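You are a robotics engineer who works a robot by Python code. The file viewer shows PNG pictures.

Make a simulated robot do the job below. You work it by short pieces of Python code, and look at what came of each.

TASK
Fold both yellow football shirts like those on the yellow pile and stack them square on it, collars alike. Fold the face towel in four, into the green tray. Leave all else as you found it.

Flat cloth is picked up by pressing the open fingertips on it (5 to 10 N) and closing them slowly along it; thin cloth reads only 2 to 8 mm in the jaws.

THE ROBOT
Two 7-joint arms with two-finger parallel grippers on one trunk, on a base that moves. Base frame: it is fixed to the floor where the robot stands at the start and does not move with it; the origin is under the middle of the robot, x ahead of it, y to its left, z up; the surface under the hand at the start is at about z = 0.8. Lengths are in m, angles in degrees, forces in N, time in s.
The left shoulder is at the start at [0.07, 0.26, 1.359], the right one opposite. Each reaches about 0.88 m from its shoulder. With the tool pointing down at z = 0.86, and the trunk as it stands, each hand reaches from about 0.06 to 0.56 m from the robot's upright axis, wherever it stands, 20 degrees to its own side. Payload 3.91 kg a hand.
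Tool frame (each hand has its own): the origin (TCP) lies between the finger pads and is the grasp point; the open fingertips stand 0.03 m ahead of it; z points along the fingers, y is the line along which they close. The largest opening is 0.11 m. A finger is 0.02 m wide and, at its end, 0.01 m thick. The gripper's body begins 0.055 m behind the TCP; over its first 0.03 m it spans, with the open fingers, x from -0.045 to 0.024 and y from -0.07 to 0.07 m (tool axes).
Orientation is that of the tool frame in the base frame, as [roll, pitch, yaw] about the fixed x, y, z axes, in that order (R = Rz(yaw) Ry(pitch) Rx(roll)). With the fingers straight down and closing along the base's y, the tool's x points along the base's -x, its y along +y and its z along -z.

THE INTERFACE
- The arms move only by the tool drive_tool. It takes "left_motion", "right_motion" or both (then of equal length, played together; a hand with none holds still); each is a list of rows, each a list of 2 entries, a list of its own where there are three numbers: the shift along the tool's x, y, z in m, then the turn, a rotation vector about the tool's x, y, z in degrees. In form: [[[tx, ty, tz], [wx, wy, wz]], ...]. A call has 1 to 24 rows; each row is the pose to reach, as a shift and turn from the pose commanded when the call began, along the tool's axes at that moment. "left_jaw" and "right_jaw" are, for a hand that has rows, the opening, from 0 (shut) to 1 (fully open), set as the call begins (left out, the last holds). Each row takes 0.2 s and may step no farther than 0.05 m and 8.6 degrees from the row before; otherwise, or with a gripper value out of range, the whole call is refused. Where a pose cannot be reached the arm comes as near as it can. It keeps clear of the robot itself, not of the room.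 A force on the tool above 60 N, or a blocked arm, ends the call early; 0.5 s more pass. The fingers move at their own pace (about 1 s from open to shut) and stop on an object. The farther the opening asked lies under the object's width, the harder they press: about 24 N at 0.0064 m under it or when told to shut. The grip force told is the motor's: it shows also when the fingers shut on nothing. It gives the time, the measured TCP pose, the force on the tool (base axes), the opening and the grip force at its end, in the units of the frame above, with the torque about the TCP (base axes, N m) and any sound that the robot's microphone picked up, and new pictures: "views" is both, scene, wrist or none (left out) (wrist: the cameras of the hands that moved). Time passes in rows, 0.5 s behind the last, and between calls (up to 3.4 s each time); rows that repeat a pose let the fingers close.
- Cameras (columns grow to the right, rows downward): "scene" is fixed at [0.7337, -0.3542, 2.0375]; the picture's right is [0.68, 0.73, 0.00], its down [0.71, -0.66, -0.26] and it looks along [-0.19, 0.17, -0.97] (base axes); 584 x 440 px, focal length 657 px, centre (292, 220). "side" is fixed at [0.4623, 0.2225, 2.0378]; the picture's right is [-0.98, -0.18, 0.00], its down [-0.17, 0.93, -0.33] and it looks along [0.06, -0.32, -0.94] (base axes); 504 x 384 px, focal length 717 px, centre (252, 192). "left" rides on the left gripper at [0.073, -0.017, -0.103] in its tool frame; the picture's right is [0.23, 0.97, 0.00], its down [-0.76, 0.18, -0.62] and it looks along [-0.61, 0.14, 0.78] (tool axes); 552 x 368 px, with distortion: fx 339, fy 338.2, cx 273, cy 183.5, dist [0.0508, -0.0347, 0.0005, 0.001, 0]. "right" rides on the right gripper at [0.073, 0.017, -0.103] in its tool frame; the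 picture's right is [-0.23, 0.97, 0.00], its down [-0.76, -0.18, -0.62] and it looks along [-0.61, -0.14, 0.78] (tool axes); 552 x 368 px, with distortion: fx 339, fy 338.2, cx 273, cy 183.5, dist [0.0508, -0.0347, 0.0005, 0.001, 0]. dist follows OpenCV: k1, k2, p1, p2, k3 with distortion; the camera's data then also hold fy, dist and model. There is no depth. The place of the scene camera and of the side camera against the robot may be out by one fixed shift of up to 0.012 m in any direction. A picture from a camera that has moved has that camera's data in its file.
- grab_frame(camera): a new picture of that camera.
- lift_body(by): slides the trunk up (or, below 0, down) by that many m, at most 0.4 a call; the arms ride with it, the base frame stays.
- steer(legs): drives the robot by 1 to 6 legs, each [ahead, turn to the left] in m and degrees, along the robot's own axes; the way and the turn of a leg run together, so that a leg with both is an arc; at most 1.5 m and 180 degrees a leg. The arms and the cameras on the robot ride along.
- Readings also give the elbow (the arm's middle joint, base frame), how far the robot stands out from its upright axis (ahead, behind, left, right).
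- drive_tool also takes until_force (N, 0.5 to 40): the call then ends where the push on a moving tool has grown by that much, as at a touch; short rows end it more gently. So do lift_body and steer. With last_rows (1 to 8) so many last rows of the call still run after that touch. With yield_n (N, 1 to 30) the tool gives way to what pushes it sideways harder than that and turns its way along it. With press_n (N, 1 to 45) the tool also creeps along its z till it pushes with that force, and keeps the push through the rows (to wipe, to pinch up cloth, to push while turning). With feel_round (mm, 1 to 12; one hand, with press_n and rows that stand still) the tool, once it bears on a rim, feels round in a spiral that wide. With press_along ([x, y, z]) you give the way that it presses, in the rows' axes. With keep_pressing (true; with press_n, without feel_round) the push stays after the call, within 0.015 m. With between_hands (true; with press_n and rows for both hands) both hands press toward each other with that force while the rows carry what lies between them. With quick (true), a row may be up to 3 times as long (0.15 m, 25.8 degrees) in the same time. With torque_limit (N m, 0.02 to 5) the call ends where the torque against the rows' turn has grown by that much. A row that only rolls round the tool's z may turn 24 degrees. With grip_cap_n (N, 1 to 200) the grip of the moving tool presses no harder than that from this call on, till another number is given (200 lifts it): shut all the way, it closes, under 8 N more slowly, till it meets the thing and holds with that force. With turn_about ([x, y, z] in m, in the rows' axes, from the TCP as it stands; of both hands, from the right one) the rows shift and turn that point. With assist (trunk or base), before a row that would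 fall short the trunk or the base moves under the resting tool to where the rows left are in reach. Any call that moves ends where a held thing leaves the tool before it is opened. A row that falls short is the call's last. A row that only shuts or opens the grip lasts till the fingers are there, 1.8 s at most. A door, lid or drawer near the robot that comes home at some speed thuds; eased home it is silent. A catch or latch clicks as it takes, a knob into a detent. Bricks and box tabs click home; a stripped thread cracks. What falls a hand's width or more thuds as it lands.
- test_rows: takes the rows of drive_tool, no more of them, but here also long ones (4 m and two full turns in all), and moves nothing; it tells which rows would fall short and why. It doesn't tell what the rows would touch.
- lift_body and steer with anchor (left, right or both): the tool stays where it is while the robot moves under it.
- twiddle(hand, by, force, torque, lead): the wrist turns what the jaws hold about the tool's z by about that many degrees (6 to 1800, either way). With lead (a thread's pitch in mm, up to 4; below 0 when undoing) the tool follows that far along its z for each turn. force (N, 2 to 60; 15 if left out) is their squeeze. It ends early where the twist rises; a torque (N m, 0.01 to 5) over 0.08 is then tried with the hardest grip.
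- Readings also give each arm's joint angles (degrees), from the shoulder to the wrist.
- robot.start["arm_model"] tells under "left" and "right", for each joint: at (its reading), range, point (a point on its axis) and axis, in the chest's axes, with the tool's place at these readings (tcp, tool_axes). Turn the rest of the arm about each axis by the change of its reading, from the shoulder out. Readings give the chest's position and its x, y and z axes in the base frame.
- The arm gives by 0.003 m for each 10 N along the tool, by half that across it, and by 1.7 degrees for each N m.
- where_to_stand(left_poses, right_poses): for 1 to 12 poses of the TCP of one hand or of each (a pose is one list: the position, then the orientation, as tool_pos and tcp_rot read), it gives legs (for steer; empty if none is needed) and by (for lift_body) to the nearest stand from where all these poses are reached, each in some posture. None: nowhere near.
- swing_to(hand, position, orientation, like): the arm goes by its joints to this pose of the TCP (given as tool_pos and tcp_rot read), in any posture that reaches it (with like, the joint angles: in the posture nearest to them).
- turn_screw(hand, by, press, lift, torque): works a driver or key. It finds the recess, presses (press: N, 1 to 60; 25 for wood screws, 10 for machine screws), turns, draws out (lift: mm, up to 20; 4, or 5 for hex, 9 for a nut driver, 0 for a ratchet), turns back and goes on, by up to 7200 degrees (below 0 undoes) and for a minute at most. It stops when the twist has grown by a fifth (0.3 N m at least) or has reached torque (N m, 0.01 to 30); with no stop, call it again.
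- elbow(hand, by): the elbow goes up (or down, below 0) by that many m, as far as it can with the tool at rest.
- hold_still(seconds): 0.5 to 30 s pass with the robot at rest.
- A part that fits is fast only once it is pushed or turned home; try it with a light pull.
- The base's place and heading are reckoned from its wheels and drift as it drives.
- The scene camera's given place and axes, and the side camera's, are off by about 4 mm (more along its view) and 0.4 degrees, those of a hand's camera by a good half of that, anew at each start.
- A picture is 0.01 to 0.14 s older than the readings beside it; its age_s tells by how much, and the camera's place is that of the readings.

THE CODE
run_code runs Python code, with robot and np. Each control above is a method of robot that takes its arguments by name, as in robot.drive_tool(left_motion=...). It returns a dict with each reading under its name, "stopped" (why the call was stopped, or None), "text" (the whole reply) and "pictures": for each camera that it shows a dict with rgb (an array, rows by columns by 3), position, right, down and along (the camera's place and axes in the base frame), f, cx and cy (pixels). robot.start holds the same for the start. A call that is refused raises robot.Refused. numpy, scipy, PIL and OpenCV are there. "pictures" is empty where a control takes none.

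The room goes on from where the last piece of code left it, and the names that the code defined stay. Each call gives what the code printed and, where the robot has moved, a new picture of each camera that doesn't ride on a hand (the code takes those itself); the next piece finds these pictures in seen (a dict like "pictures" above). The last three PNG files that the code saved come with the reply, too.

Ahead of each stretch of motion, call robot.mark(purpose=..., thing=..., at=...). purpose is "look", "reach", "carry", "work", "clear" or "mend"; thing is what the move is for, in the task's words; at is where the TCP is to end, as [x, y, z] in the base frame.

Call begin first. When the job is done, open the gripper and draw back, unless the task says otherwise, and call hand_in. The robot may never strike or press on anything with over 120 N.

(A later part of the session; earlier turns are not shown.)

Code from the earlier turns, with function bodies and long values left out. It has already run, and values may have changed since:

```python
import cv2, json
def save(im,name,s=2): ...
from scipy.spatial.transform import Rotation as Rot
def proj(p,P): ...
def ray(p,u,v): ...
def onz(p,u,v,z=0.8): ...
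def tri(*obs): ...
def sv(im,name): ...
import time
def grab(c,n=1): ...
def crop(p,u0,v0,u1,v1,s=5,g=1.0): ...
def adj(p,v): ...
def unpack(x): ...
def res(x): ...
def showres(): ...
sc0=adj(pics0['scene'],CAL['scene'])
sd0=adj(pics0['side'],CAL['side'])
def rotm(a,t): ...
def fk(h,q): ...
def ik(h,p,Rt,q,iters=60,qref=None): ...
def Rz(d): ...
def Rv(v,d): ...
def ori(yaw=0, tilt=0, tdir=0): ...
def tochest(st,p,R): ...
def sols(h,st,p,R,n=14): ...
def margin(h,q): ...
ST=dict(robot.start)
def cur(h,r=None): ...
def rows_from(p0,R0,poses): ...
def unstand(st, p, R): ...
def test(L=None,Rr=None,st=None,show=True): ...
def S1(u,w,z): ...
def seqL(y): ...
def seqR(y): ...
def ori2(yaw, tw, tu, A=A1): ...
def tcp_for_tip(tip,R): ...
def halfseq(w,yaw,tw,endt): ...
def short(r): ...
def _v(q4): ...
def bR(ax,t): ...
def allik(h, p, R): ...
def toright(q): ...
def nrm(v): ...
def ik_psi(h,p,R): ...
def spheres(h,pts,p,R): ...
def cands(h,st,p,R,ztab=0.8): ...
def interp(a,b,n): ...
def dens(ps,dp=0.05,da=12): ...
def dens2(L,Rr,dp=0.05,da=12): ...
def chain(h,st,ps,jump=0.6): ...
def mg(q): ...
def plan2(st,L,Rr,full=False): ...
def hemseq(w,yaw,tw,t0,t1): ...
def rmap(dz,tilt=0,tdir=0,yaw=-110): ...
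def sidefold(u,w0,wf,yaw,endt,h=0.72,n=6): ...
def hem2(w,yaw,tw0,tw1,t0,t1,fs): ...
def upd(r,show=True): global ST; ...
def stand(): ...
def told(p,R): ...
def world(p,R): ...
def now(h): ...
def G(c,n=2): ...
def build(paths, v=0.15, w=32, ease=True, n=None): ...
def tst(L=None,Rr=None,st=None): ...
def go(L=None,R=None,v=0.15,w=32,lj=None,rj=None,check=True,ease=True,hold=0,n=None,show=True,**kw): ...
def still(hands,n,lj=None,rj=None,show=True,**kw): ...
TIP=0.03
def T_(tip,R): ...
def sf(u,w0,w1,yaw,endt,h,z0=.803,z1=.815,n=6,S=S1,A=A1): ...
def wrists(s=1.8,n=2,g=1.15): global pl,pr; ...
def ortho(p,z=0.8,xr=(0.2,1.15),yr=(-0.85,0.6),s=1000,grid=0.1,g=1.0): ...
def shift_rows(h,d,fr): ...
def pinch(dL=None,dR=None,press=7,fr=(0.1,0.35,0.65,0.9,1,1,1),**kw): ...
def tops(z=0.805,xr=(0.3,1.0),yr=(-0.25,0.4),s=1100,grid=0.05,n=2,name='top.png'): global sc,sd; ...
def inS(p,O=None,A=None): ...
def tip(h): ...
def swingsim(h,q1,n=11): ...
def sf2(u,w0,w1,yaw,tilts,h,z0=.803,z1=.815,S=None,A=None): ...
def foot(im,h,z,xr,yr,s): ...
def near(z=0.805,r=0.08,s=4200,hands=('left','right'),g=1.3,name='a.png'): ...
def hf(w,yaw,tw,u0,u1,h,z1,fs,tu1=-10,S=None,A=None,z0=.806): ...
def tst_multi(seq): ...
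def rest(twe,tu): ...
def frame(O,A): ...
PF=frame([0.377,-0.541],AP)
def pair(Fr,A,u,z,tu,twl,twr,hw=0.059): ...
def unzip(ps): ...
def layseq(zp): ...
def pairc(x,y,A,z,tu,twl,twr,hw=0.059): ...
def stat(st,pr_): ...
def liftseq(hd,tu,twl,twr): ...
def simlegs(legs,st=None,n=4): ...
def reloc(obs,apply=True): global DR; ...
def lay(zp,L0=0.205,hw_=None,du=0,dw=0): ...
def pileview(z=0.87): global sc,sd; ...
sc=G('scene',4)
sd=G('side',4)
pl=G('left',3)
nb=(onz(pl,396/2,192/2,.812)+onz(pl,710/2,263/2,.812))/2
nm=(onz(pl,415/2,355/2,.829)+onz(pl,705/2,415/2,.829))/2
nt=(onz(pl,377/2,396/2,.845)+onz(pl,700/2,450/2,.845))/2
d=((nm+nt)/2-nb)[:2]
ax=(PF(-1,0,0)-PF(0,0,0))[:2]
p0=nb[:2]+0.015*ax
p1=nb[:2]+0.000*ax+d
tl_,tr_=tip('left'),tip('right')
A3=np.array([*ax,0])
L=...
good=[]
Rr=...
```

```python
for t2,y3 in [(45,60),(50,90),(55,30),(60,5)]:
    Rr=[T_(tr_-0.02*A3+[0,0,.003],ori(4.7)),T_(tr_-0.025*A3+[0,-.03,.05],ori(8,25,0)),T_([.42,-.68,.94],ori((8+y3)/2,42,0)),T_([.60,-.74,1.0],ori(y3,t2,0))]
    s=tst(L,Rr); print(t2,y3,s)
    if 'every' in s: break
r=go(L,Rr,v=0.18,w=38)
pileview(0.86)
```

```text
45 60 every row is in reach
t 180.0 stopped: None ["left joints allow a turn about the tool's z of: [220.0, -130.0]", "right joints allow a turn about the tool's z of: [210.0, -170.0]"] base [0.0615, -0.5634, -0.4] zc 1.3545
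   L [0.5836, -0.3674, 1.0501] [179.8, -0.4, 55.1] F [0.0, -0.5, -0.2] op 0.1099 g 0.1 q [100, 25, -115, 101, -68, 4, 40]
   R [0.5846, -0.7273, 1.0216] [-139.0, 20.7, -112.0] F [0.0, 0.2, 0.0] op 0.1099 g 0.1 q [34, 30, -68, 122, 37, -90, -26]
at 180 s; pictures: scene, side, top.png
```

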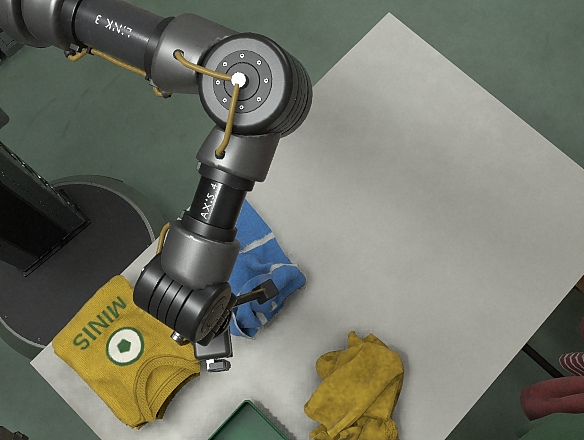

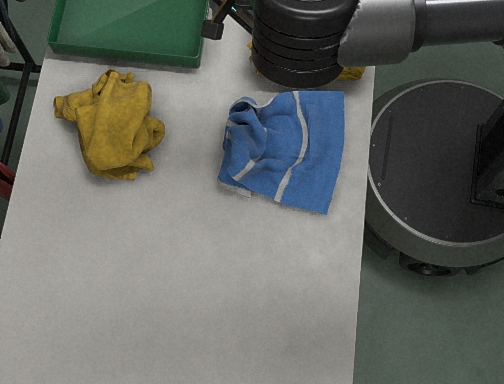

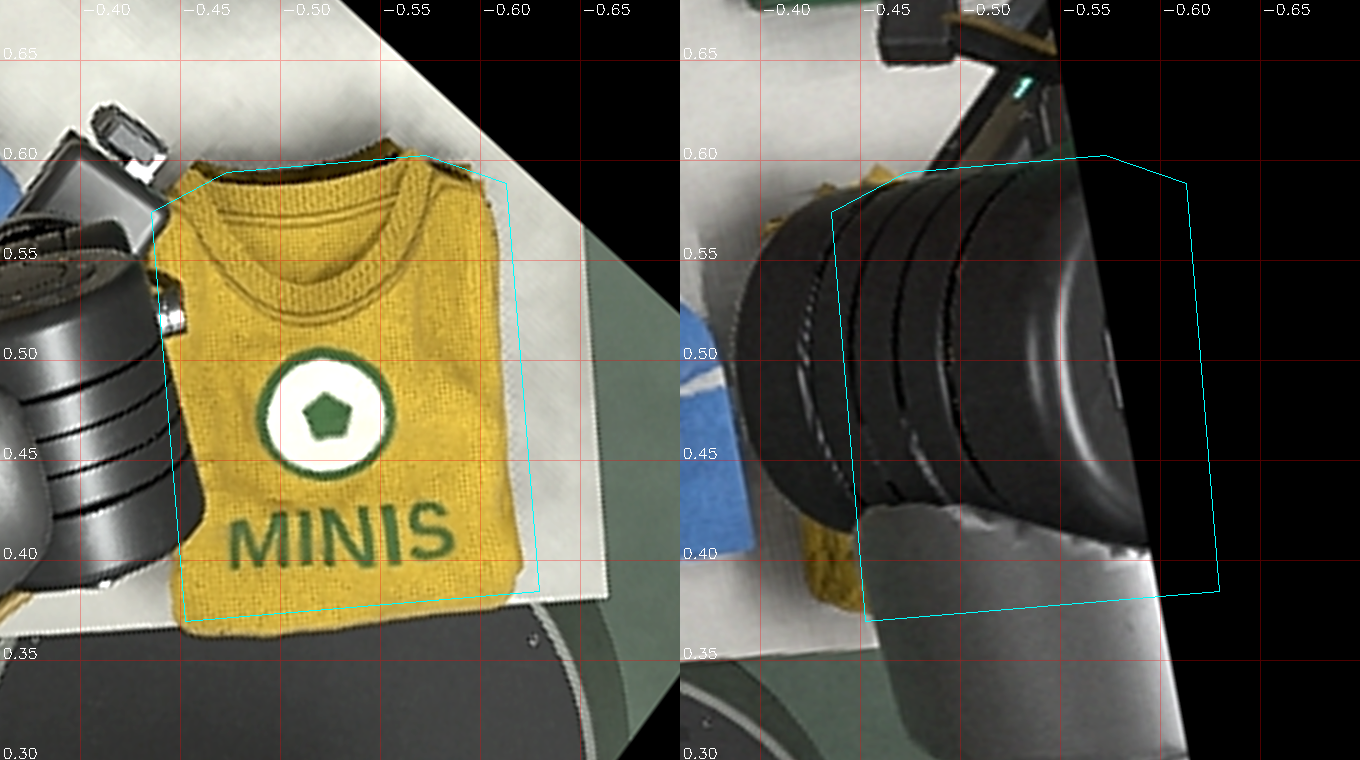

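```python
legs=[[0,85],[0.43,0],[0.15,-75]]
print(simlegs(legs)[3::2].round(3))
robot.mark(purpose='reach',thing='crumpled yellow football shirt',at=[0.845,-0.36,0.87])
t=time.time(); r=upd(robot.steer(legs=legs)); print(time.time()-t)
wrists(2); pileview(0.86)
```

```text
[[ 0.062 -0.567 84.6  ]
 [ 0.082 -0.353 84.6  ]
 [ 0.102 -0.139 84.6  ]
 [ 0.132 -0.072 47.1  ]
 [ 0.197 -0.037  9.6  ]]
t 189.8 stopped: None [] base [0.2142, -0.0522, 7.9] zc 1.3545
   L [0.7, 0.2246, 1.0503] [180.0, -0.4, 63.5] F [0.0, -0.4, -0.2] op 0.1099 g 0.0 q [100, 25, -115, 101, -68, 4, 40]
   R [0.7536, -0.1306, 1.0207] [-139.0, 20.6, -103.8] F [0.1, 0.0, 0.1] op 0.1099 g 0.0 q [35, 30, -69, 122, 36, -91, -24]
6.828440427780151
at 190 s; pictures: scene, side, wr.png, top.png
```

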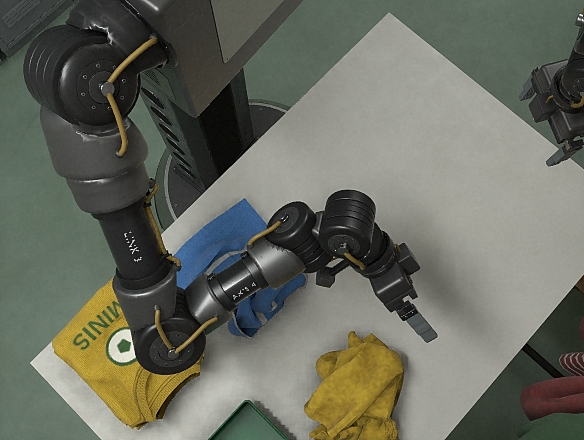

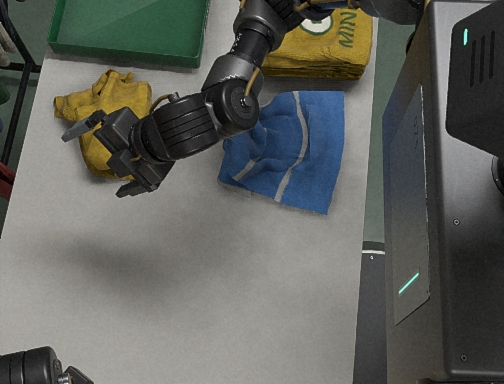

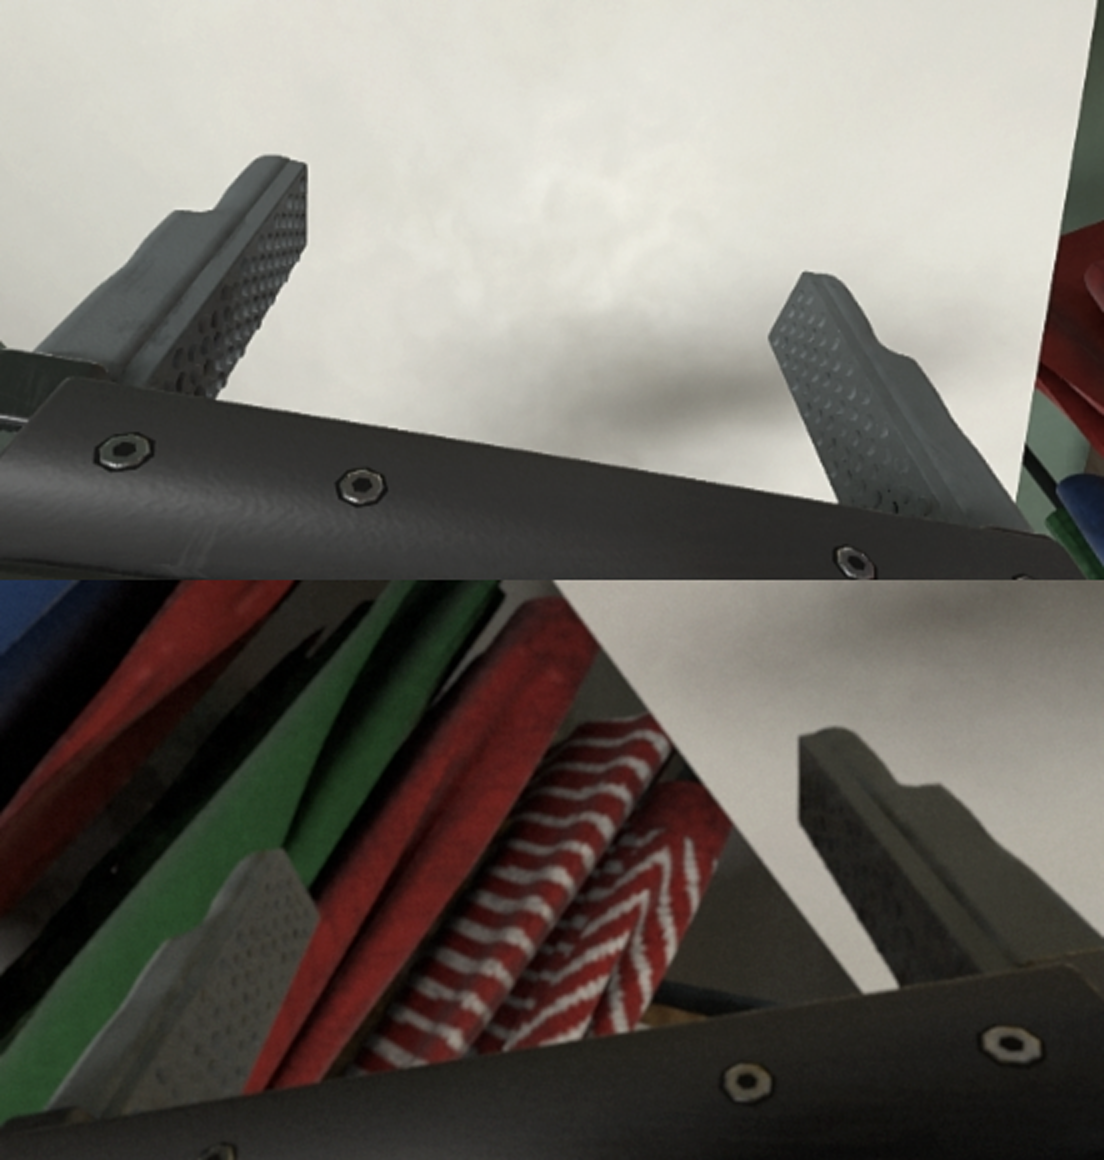

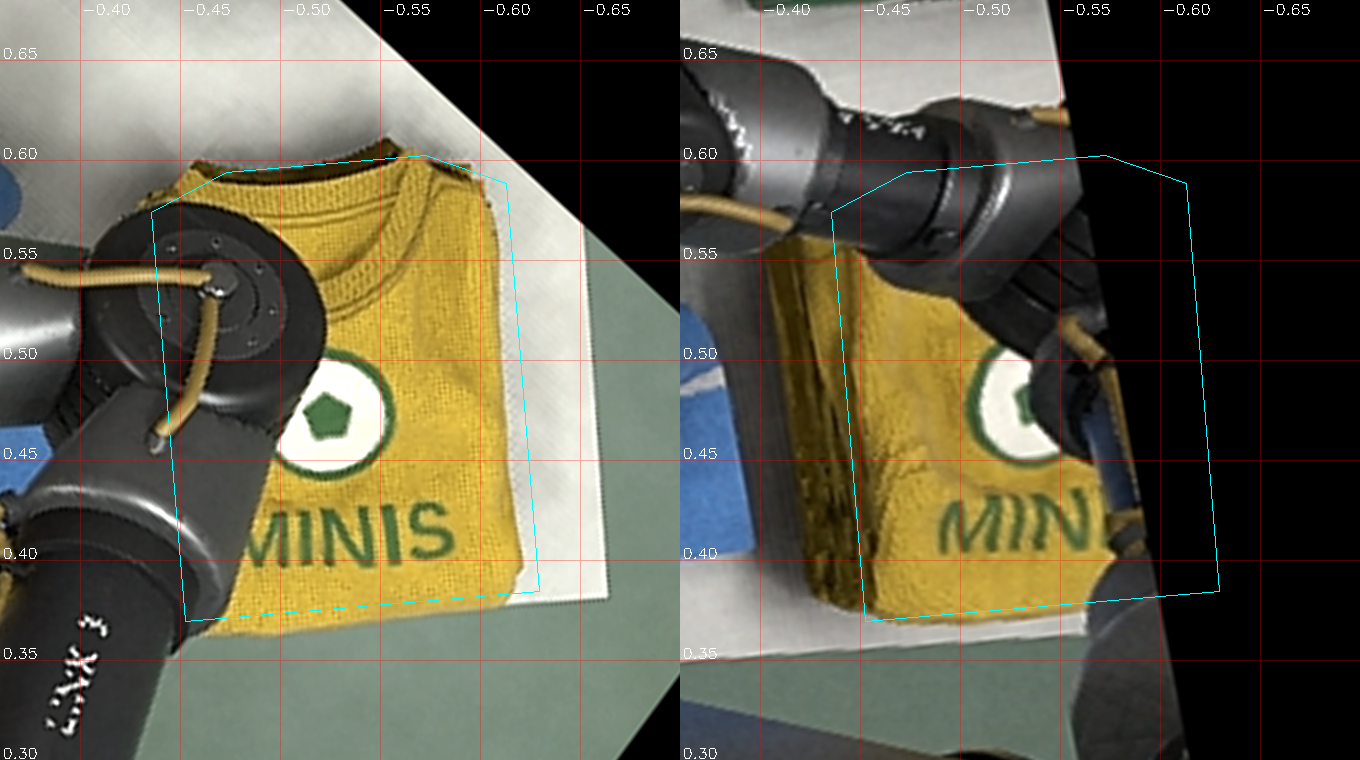

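```python
def fingerviews(hands=('left','right'),r=40,s=5):
    ims=[]
    for h in hands:
        p,R=now(h); op=ST[h+'_opening']; t=p+TIP*R[:,2]
        for cam in (sc,sd):
            c=proj(cam,t); u0,v0=int(c[0])-r,int(c[1])-r
            pad=cv2.copyMakeBorder(cam['rgb'],300,300,300,300,cv2.BORDER_CONSTANT)
            if not(-300<u0<cam['rgb'].shape[1]+200 and -300<v0<cam['rgb'].shape[0]+200): continue
            im=cv2.resize(pad[v0+300:v0+300+2*r,u0+300:u0+300+2*r],None,fx=s,fy=s,interpolation=cv2.INTER_CUBIC); im=np.clip(im*1.3,0,255).astype(np.uint8)
            for sg in (1,-1):
                q=[t+R[:,0]*a+R[:,1]*sg*(op/2+b)+R[:,2]*c_ for a,b,c_ in [(-.01,0,-.04),(-.01,0,0),(.01,0,0),(.01,0,-.04),(.01,0,0),(.01,.008,0),(-.01,.008,0),(-.01,0,0)]]
                cv2.polylines(im,[((proj(cam,q)-[u0,v0])*s).round().astype(np.int32)],False,(0,255,255),1)
            ims.append(im)
    sv(np.hstack(ims),'f.png')
fingerviews(r=45,s=4)
print('hem corner',tri((sc0,30+1080/3.6,180+925/3.6),(sd0,30+337/4,293/4)))
print('other corner of top piece',tri((sc0,30+995/3.6,180+835/3.6),(sd0,30+470/4,330/4)))
a=ortho(sc,0.84,(0.68,0.98),(-0.43,-0.13),2300,0.05,1.35); b=ortho(sd0,0.84,(0.68,0.98),(-0.43,-0.13),2300,0.05,1.35)
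sv(np.hstack([a,b]),'a.png')
```

```text
hem corner (array([ 0.8299, -0.362 ,  0.8486]), [0.0005, 0.0005])
other corner of top piece (array([ 0.7715, -0.3644,  0.8274]), [0.001, 0.001])
at 190 s; pictures: f.png, a.png
```

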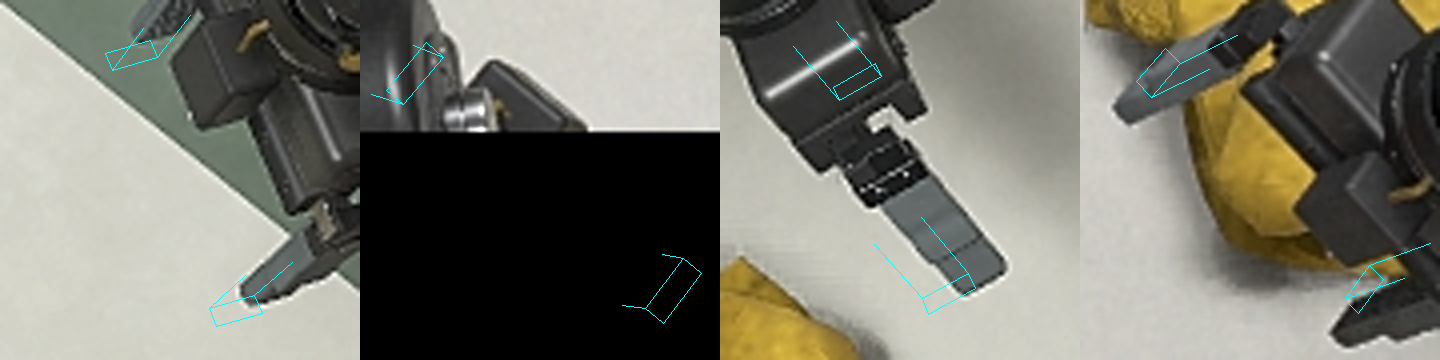

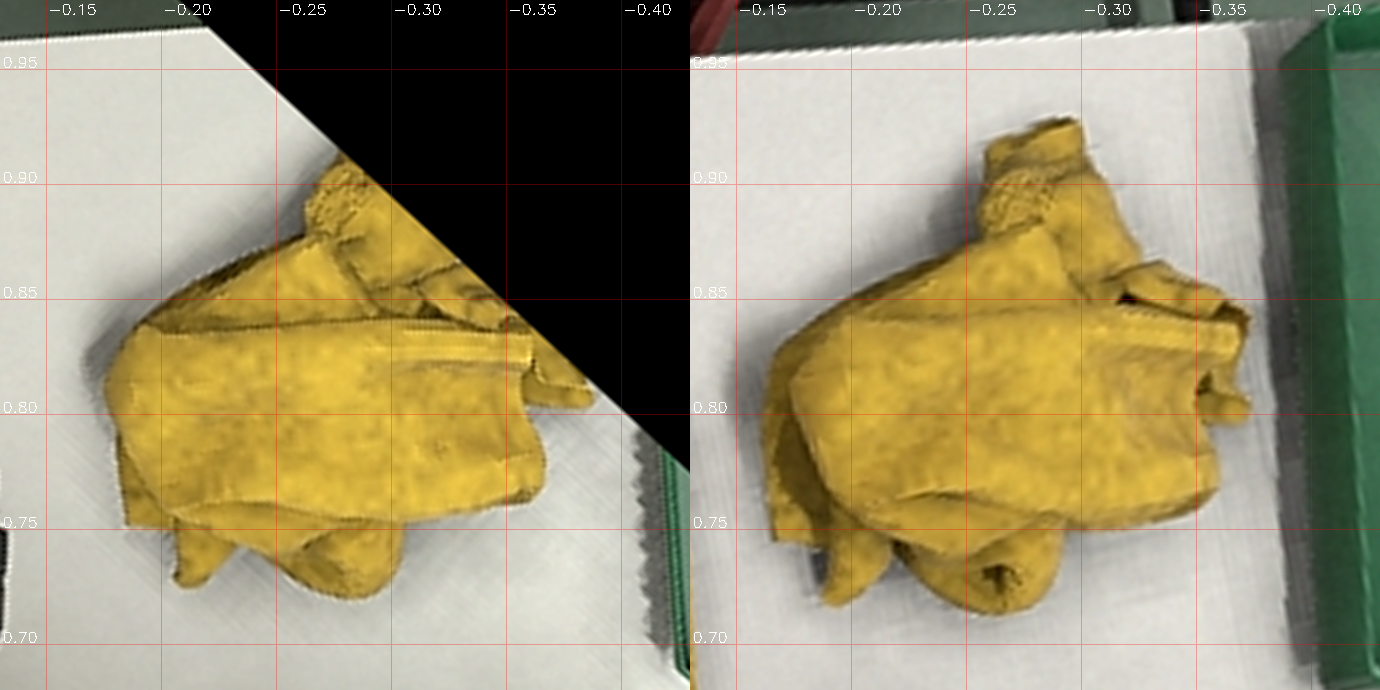

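```python
DR=np.array([-0.001,-0.001,0.0])
tp=T_([.80,-.385,.97],ori(100,15,70))
q,C,_=cands('right',stand(),*told(*tp)); print(np.degrees(q).round(0))
k=np.where(q[:,4]<-0.3)[0]; qb=np.degrees(q[k[np.argmax(mg(q[k]))]]); print(qb)
swingsim('right',qb,6)
print(tst(None,[T_([.79,-.26,.99],ori(80,35,25)),tp]))
```

```text
[[  64.   58.  -68.   87.  -77.   -4.   22.]
 [  61.   57.  -62.   86.  -80.   -6.   21.]
 [  66.   58.  -70.   87.  -76.   -4.   23.]
 [  70.   59.  -79.   88.  -72.   -1.   24.]
 [  78.   59.  -91.   89.  -66.    2.   27.]
 [  73.   59.  -83.   88.  -70.    0.   25.]
 [  85.   59. -103.   90.  -60.    5.   30.]
 [  81.   59.  -96.   90.  -63.    3.   28.]
 [  89.   -3.  110.   85.   82.   -8.   94.]
 [  92.   -2.  115.   87.   78.   -5.   93.]
 [  90.   58. -111.   91.  -56.    7.   32.]
 [  86.   59. -105.   90.  -59.    5.   30.]
 [  94.   -1.  118.   87.   75.   -3.   92.]
 [  96.    0.  123.   88.   70.   -0.   90.]
 [  99.   55. -128.   92.  -46.   10.   36.]
 [  98.   56. -126.   92.  -47.   10.   35.]
 [ 100.    3.  131.   90.   62.    4.   87.]
 [ 101.    4.  133.   90.   60.    5.   86.]
 [ 104.    7.  139.   91.   53.    8.   83.]
 [ 106.    8.  142.   92.   50.    9.   81.]
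 [ 106.   52. -142.   93.  -36.   13.   40.]
 [ 103.   53. -136.   93.  -41.   12.   38.]
 [ 107.   10.  145.   92.   47.   10.   80.]]
[  89.7389   57.9893 -111.0439   90.922   -55.5916    6.8005   31.5   ]
0.0 tip [ 0.774 -0.13   1.   ] z [ 0.7   0.1  -0.71] elbow [ 0.54 -0.43  1.08] w5 [ 0.58 -0.2   1.11]
0.2 tip [ 0.837 -0.108  1.032] z [ 0.84  0.23 -0.5 ] elbow [ 0.58 -0.46  1.13] w5 [ 0.63 -0.23  1.12]
0.4 tip [ 0.866 -0.106  1.023] z [ 0.78  0.4  -0.48] elbow [ 0.6  -0.49  1.19] w5 [ 0.68 -0.27  1.14]
0.6 tip [ 0.872 -0.159  0.987] z [ 0.62  0.45 -0.64] elbow [ 0.61 -0.51  1.25] w5 [ 0.72 -0.32  1.17]
0.8 tip [ 0.853 -0.264  0.96 ] z [ 0.38  0.36 -0.85] elbow [ 0.6  -0.54  1.3 ] w5 [ 0.75 -0.38  1.21]
1.0 tip [ 0.799 -0.385  0.97 ] z [ 0.09  0.24 -0.97] elbow [ 0.58 -0.57  1.34] w5 [ 0.77 -0.45  1.26]
right : row 2 (row 2: joint 6 at its end ; short by 0.072 m and 18.0 degrees; AP; )
at 190 s; pictures: scene, side
```

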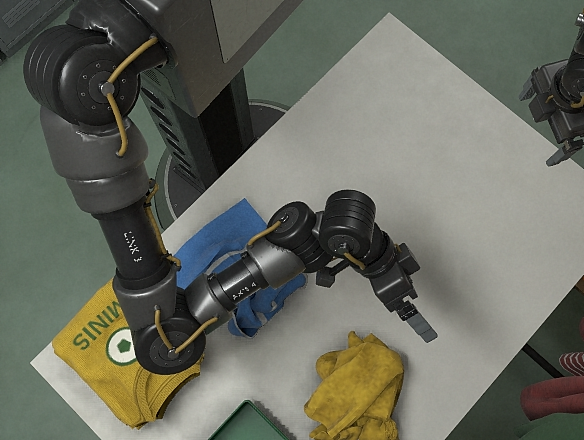

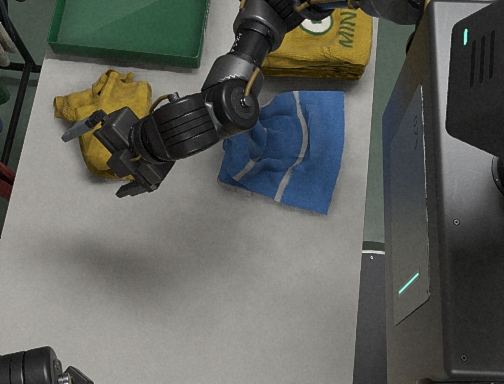

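```python
def swing(h,pose,like):
    p,R=told(*pose); e=Rot.from_matrix(R).as_euler('xyz',degrees=True)
    return upd(robot.swing_to(hand=h,position=[float(a) for a in p],orientation=[float(a) for a in e],like=[float(a) for a in like]))
tp=T_([.82,-.385,.955],ori(95))
q,C,_=cands('right',stand(),*told(*tp)); k=np.where((q[:,4]<-0.3)&(q[:,2]<-1))[0]; qb=np.degrees(q[k[np.argmax(mg(q[k]))]]); print(qb)
swingsim('right',qb,6)
r=swing('right',tp,qb)
pr=G('right',4); save(np.clip(pr['rgb']*1.5,0,255).astype(np.uint8),'wr.png',2.6)
```

```text
[  95.266    43.2604 -124.6481   82.1552  -59.6569    7.8408   42.7386]
0.0 tip [ 0.774 -0.13   1.   ] z [ 0.7   0.1  -0.71] elbow [ 0.54 -0.43  1.08] w5 [ 0.58 -0.2   1.11]
0.2 tip [ 0.829 -0.079  1.02 ] z [ 0.82  0.26 -0.51] elbow [ 0.59 -0.44  1.13] w5 [ 0.63 -0.21  1.11]
0.4 tip [ 0.849 -0.059  0.994] z [ 0.73  0.44 -0.52] elbow [ 0.62 -0.45  1.19] w5 [ 0.68 -0.23  1.13]
0.6 tip [ 0.856 -0.113  0.944] z [ 0.54  0.44 -0.72] elbow [ 0.64 -0.46  1.25] w5 [ 0.73 -0.27  1.15]
0.8 tip [ 0.852 -0.238  0.919] z [ 0.3   0.24 -0.93] elbow [ 0.65 -0.48  1.31] w5 [ 0.78 -0.32  1.19]
1.0 tip [ 0.819 -0.386  0.955] z [ 0. -0. -1.] elbow [ 0.64 -0.5   1.36] w5 [ 0.81 -0.38  1.25]
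t 192.6 stopped: None [] base [0.2142, -0.0522, 7.9] zc 1.3559
   L [0.7001, 0.2247, 1.0503] [180.0, -0.4, 63.5] F [0.0, -0.1, 0.0] op 0.1099 g 0.1 q [100, 25, -115, 101, -68, 4, 40]
   R [0.8201, -0.3862, 0.9853] [179.9, 0.1, -85.2] F [-0.2, 0.7, -0.4] op 0.1099 g 0.2 q [94, 44, -121, 82, -62, 7, 41]
at 193 s; pictures: scene, side, wr.png
```

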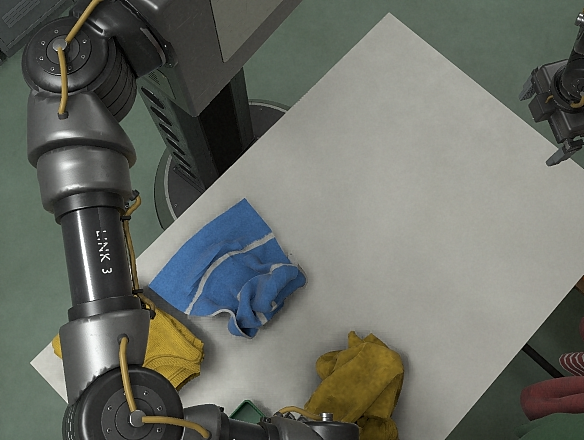

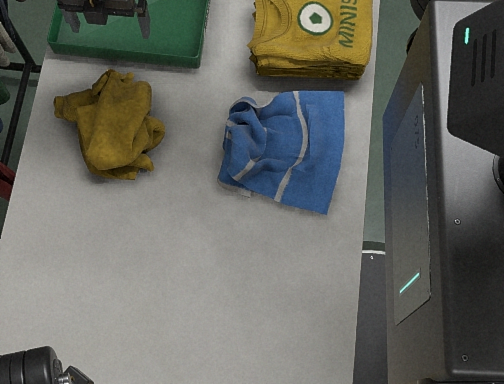

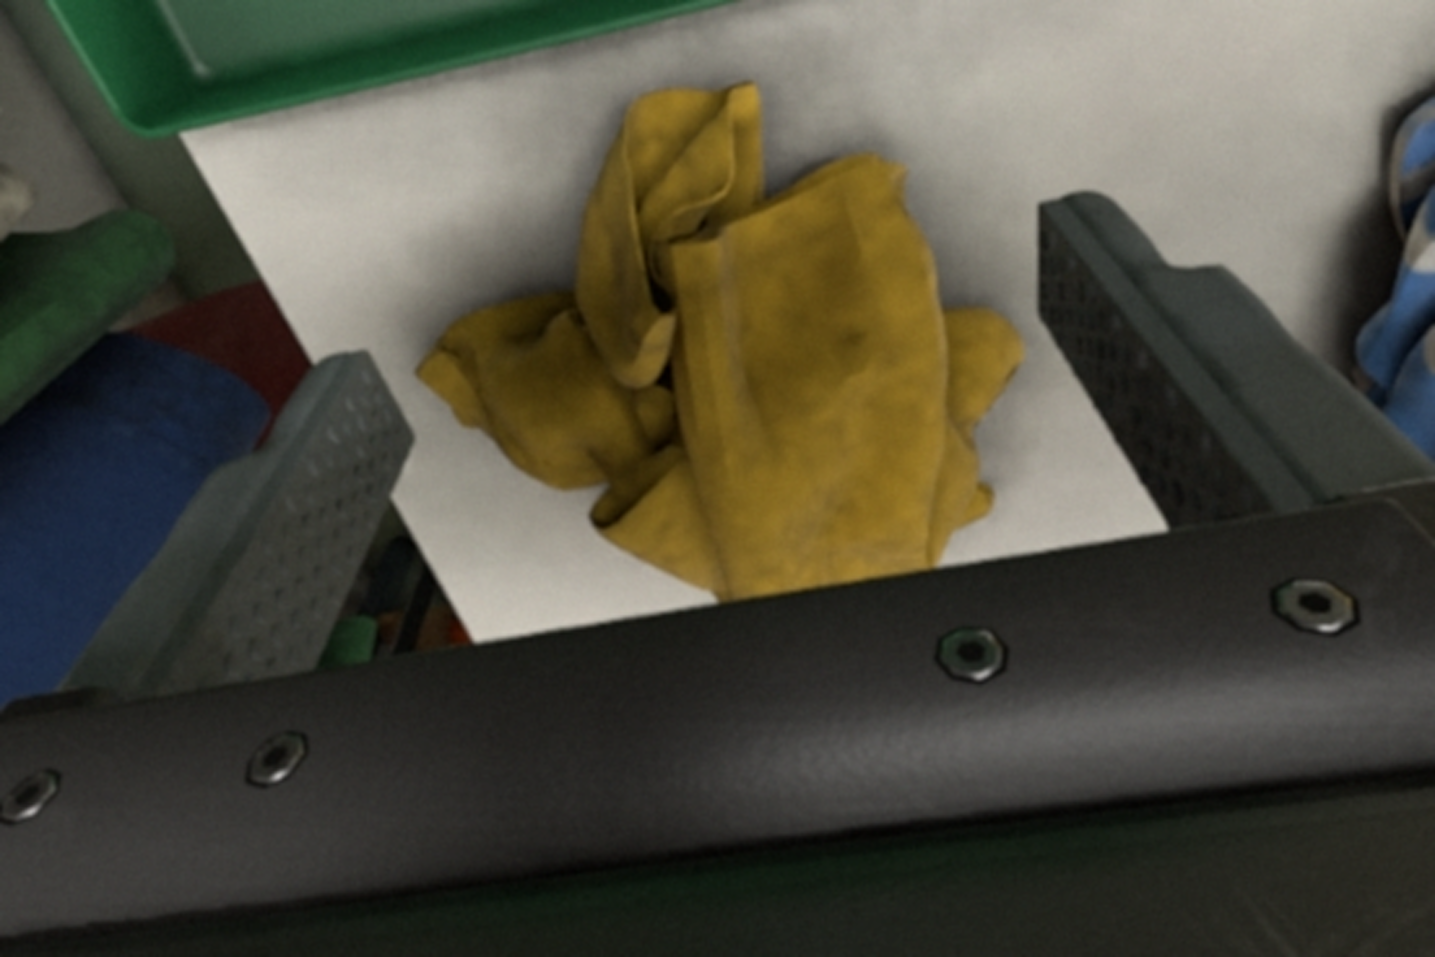

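```python
print('tray corner',onz(pr,140/2.6,135/2.6,.838),'exp .975 -.411')
print('corner',tri((pr,672/2.6,245/2.6),(sd0,30+328/4,290/4),(sc0,30+1085/3.6,180+928/3.6)))
print('corner2',tri((pr,875/2.6,153/2.6),(sd0,30+468/4,327/4)))
print('tip of piece below',tri((pr,747/2.6,85/2.6),(sd0,30+405/4,290/4),(sc0,30+1008/3.6,180+921/3.6)))
print('far cuff',tri((pr,418/2.6,372/2.6),(sd0,30+100/4,388/4)))
print('fold tip',tri((pr,592/2.6,517/2.6),(sd0,30+190/4,433/4)))
sd=G('side',6)
sv(crop(sd,45,60,175,190,8,1.9),'a.png')
sv(crop(pr,200,20,380,170,7,1.9),'b.png')
```

```text
tray corner [ 0.9751 -0.4034  0.838 ] exp .975 -.411
corner (array([ 0.8331, -0.3601,  0.8552]), [0.002, 0.0007, 0.002])
corner2 (array([ 0.7734, -0.3663,  0.826 ]), [0.0013, 0.0013])
tip of piece below (array([ 0.8086, -0.3867,  0.814 ]), [0.0007, 0.001, 0.0017])
far cuff (array([ 0.9375, -0.3081,  0.8166]), [0.0003, 0.0003])
fold tip (array([ 0.8749, -0.273 ,  0.8653]), [0.0019, 0.0019])
at 193 s; pictures: a.png, b.png
```

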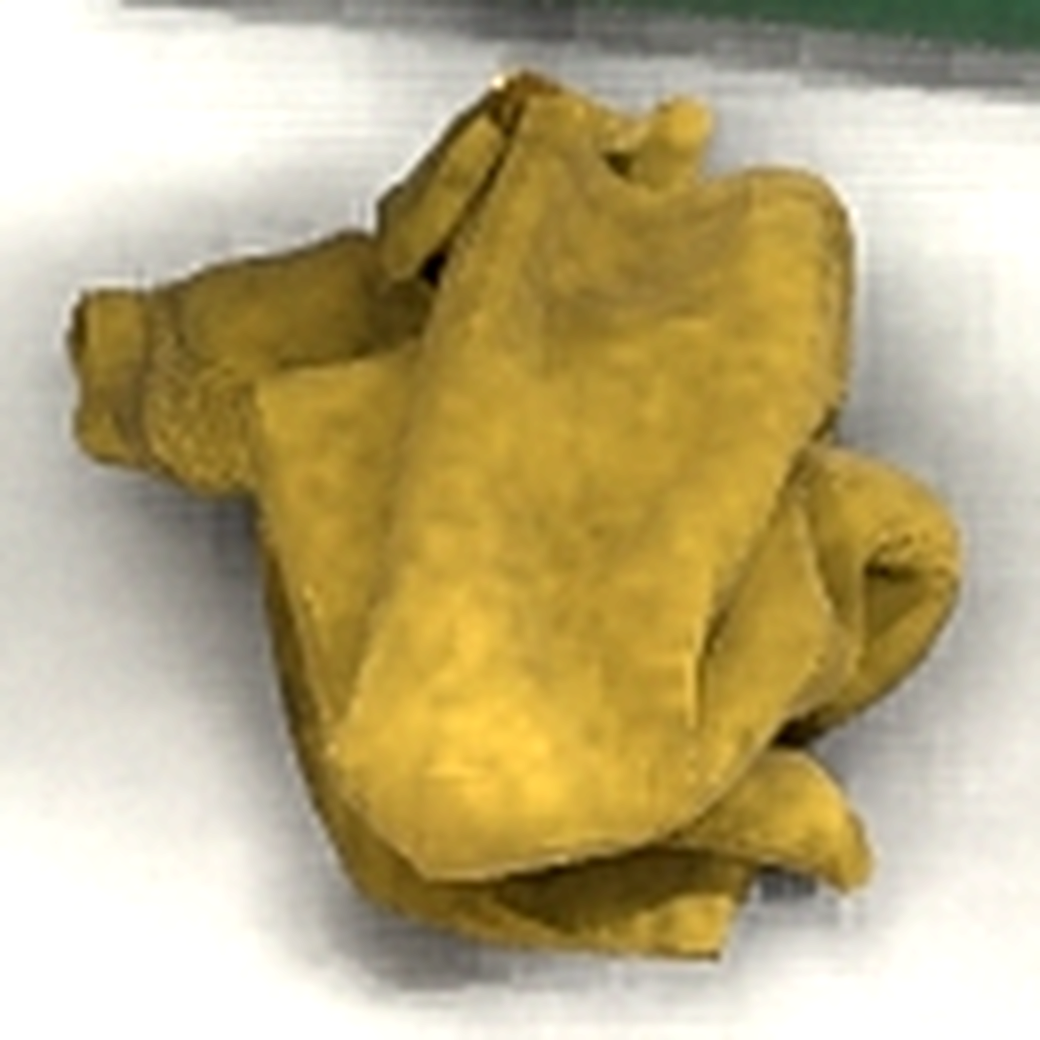

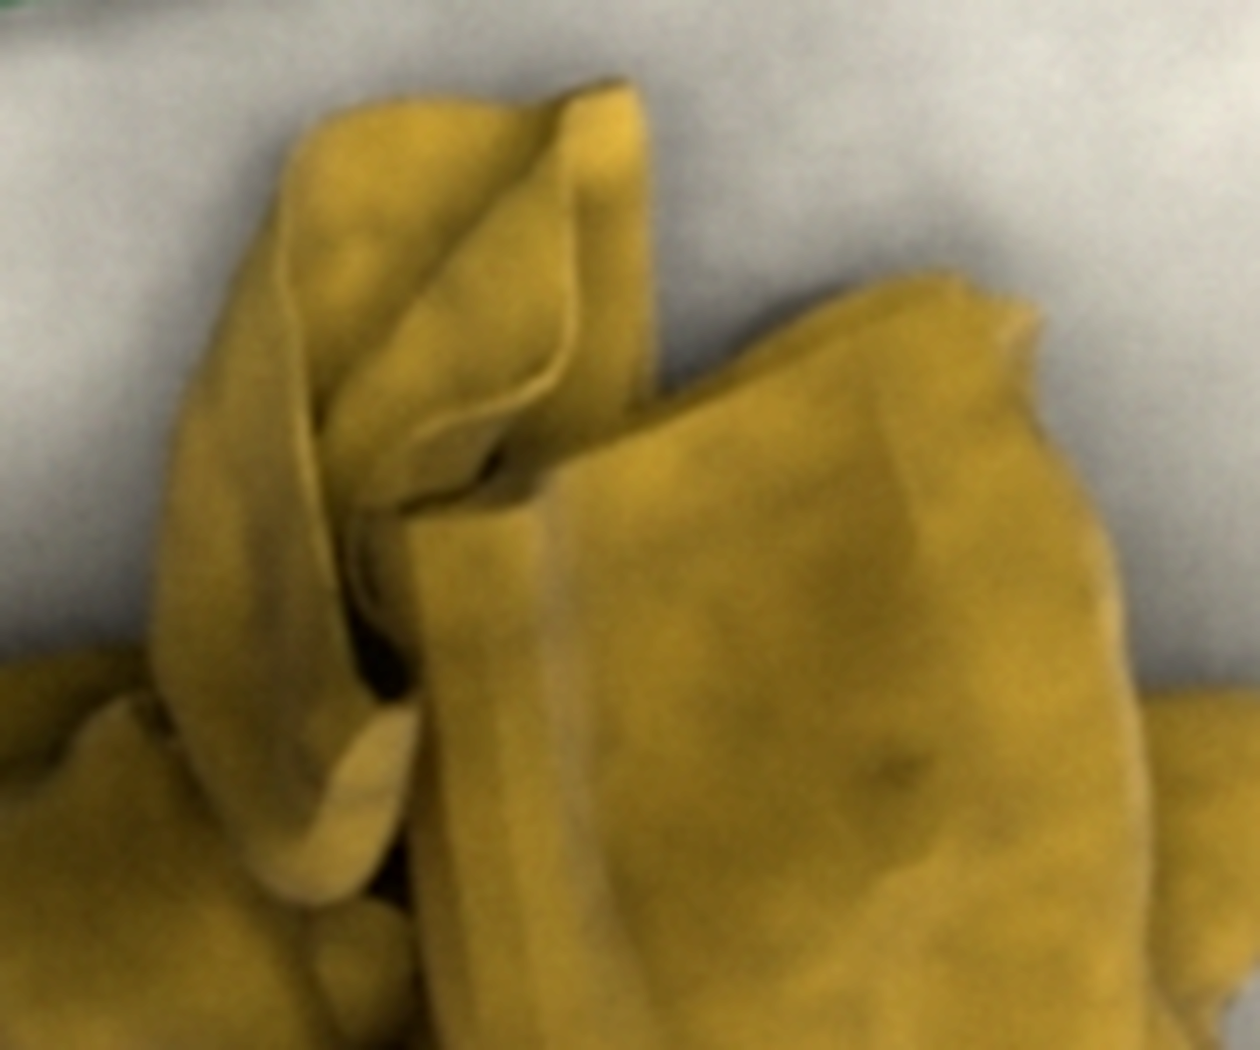

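```python
import time
sc=G('scene',3); sd=G('side',3); pr=G('right',3); pl=G('left',3)
sv(np.hstack([cv2.resize(sc['rgb'],None,fx=1.7,fy=1.7,interpolation=cv2.INTER_CUBIC)[:748], cv2.resize(sd['rgb'],(982,748),interpolation=cv2.INTER_CUBIC)]),'a.png')
sv(np.hstack([ortho(sc,0.83,(0.65,1.0),(-0.45,-0.1),2400,0.05,1.1),ortho(sd,0.83,(0.65,1.0),(-0.45,-0.1),2400,0.05,1.2)]),'top.png')
save(np.clip(pr['rgb'].astype(float)*1.15,0,255).astype(np.uint8),'wr.png',3)
print(ST['text'])
```

```text
time_s: 192.6
left_tool_pos: [0.7001, 0.2247, 1.0503]
left_tcp_rot: [180.0, -0.4, 63.5]
left_force: [0.0, -0.1, 0.0]
left_moment: [0.02, 0.0, -0.01]
left_opening: 0.1099
left_gripper_force: 0.1
left_joint angles: [99.6, 25.3, -114.9, 101.1, -68.3, 4.2, 40.1]
left_elbow: [0.573, 0.403, 1.402]
right_tool_pos: [0.8201, -0.3862, 0.9853]
right_tcp_rot: [179.9, 0.1, -85.2]
right_force: [-0.2, 0.7, -0.4]
right_moment: [-0.1, -0.02, 0.0]
right_opening: 0.1099
right_gripper_force: 0.2
right_joint angles: [93.5, 44.4, -121.1, 81.5, -61.9, 6.7, 41.4]
right_elbow: [0.641, -0.498, 1.3581]
trunk travel left (down, up): [-0.865, 0.075]
robot x, y, heading: [0.2142, -0.0522, 7.9]
stands out: [0.62, 0.28, 0.47, 0.59]
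chest position: [0.2131, -0.0491, 1.3559]
chest axes: [[0.9897, 0.1429, -0.0004], [-0.1429, 0.9897, 0.0], [0.0004, 0.0, 1.0]]
at 193 s; pictures: a.png, top.png, wr.png
```

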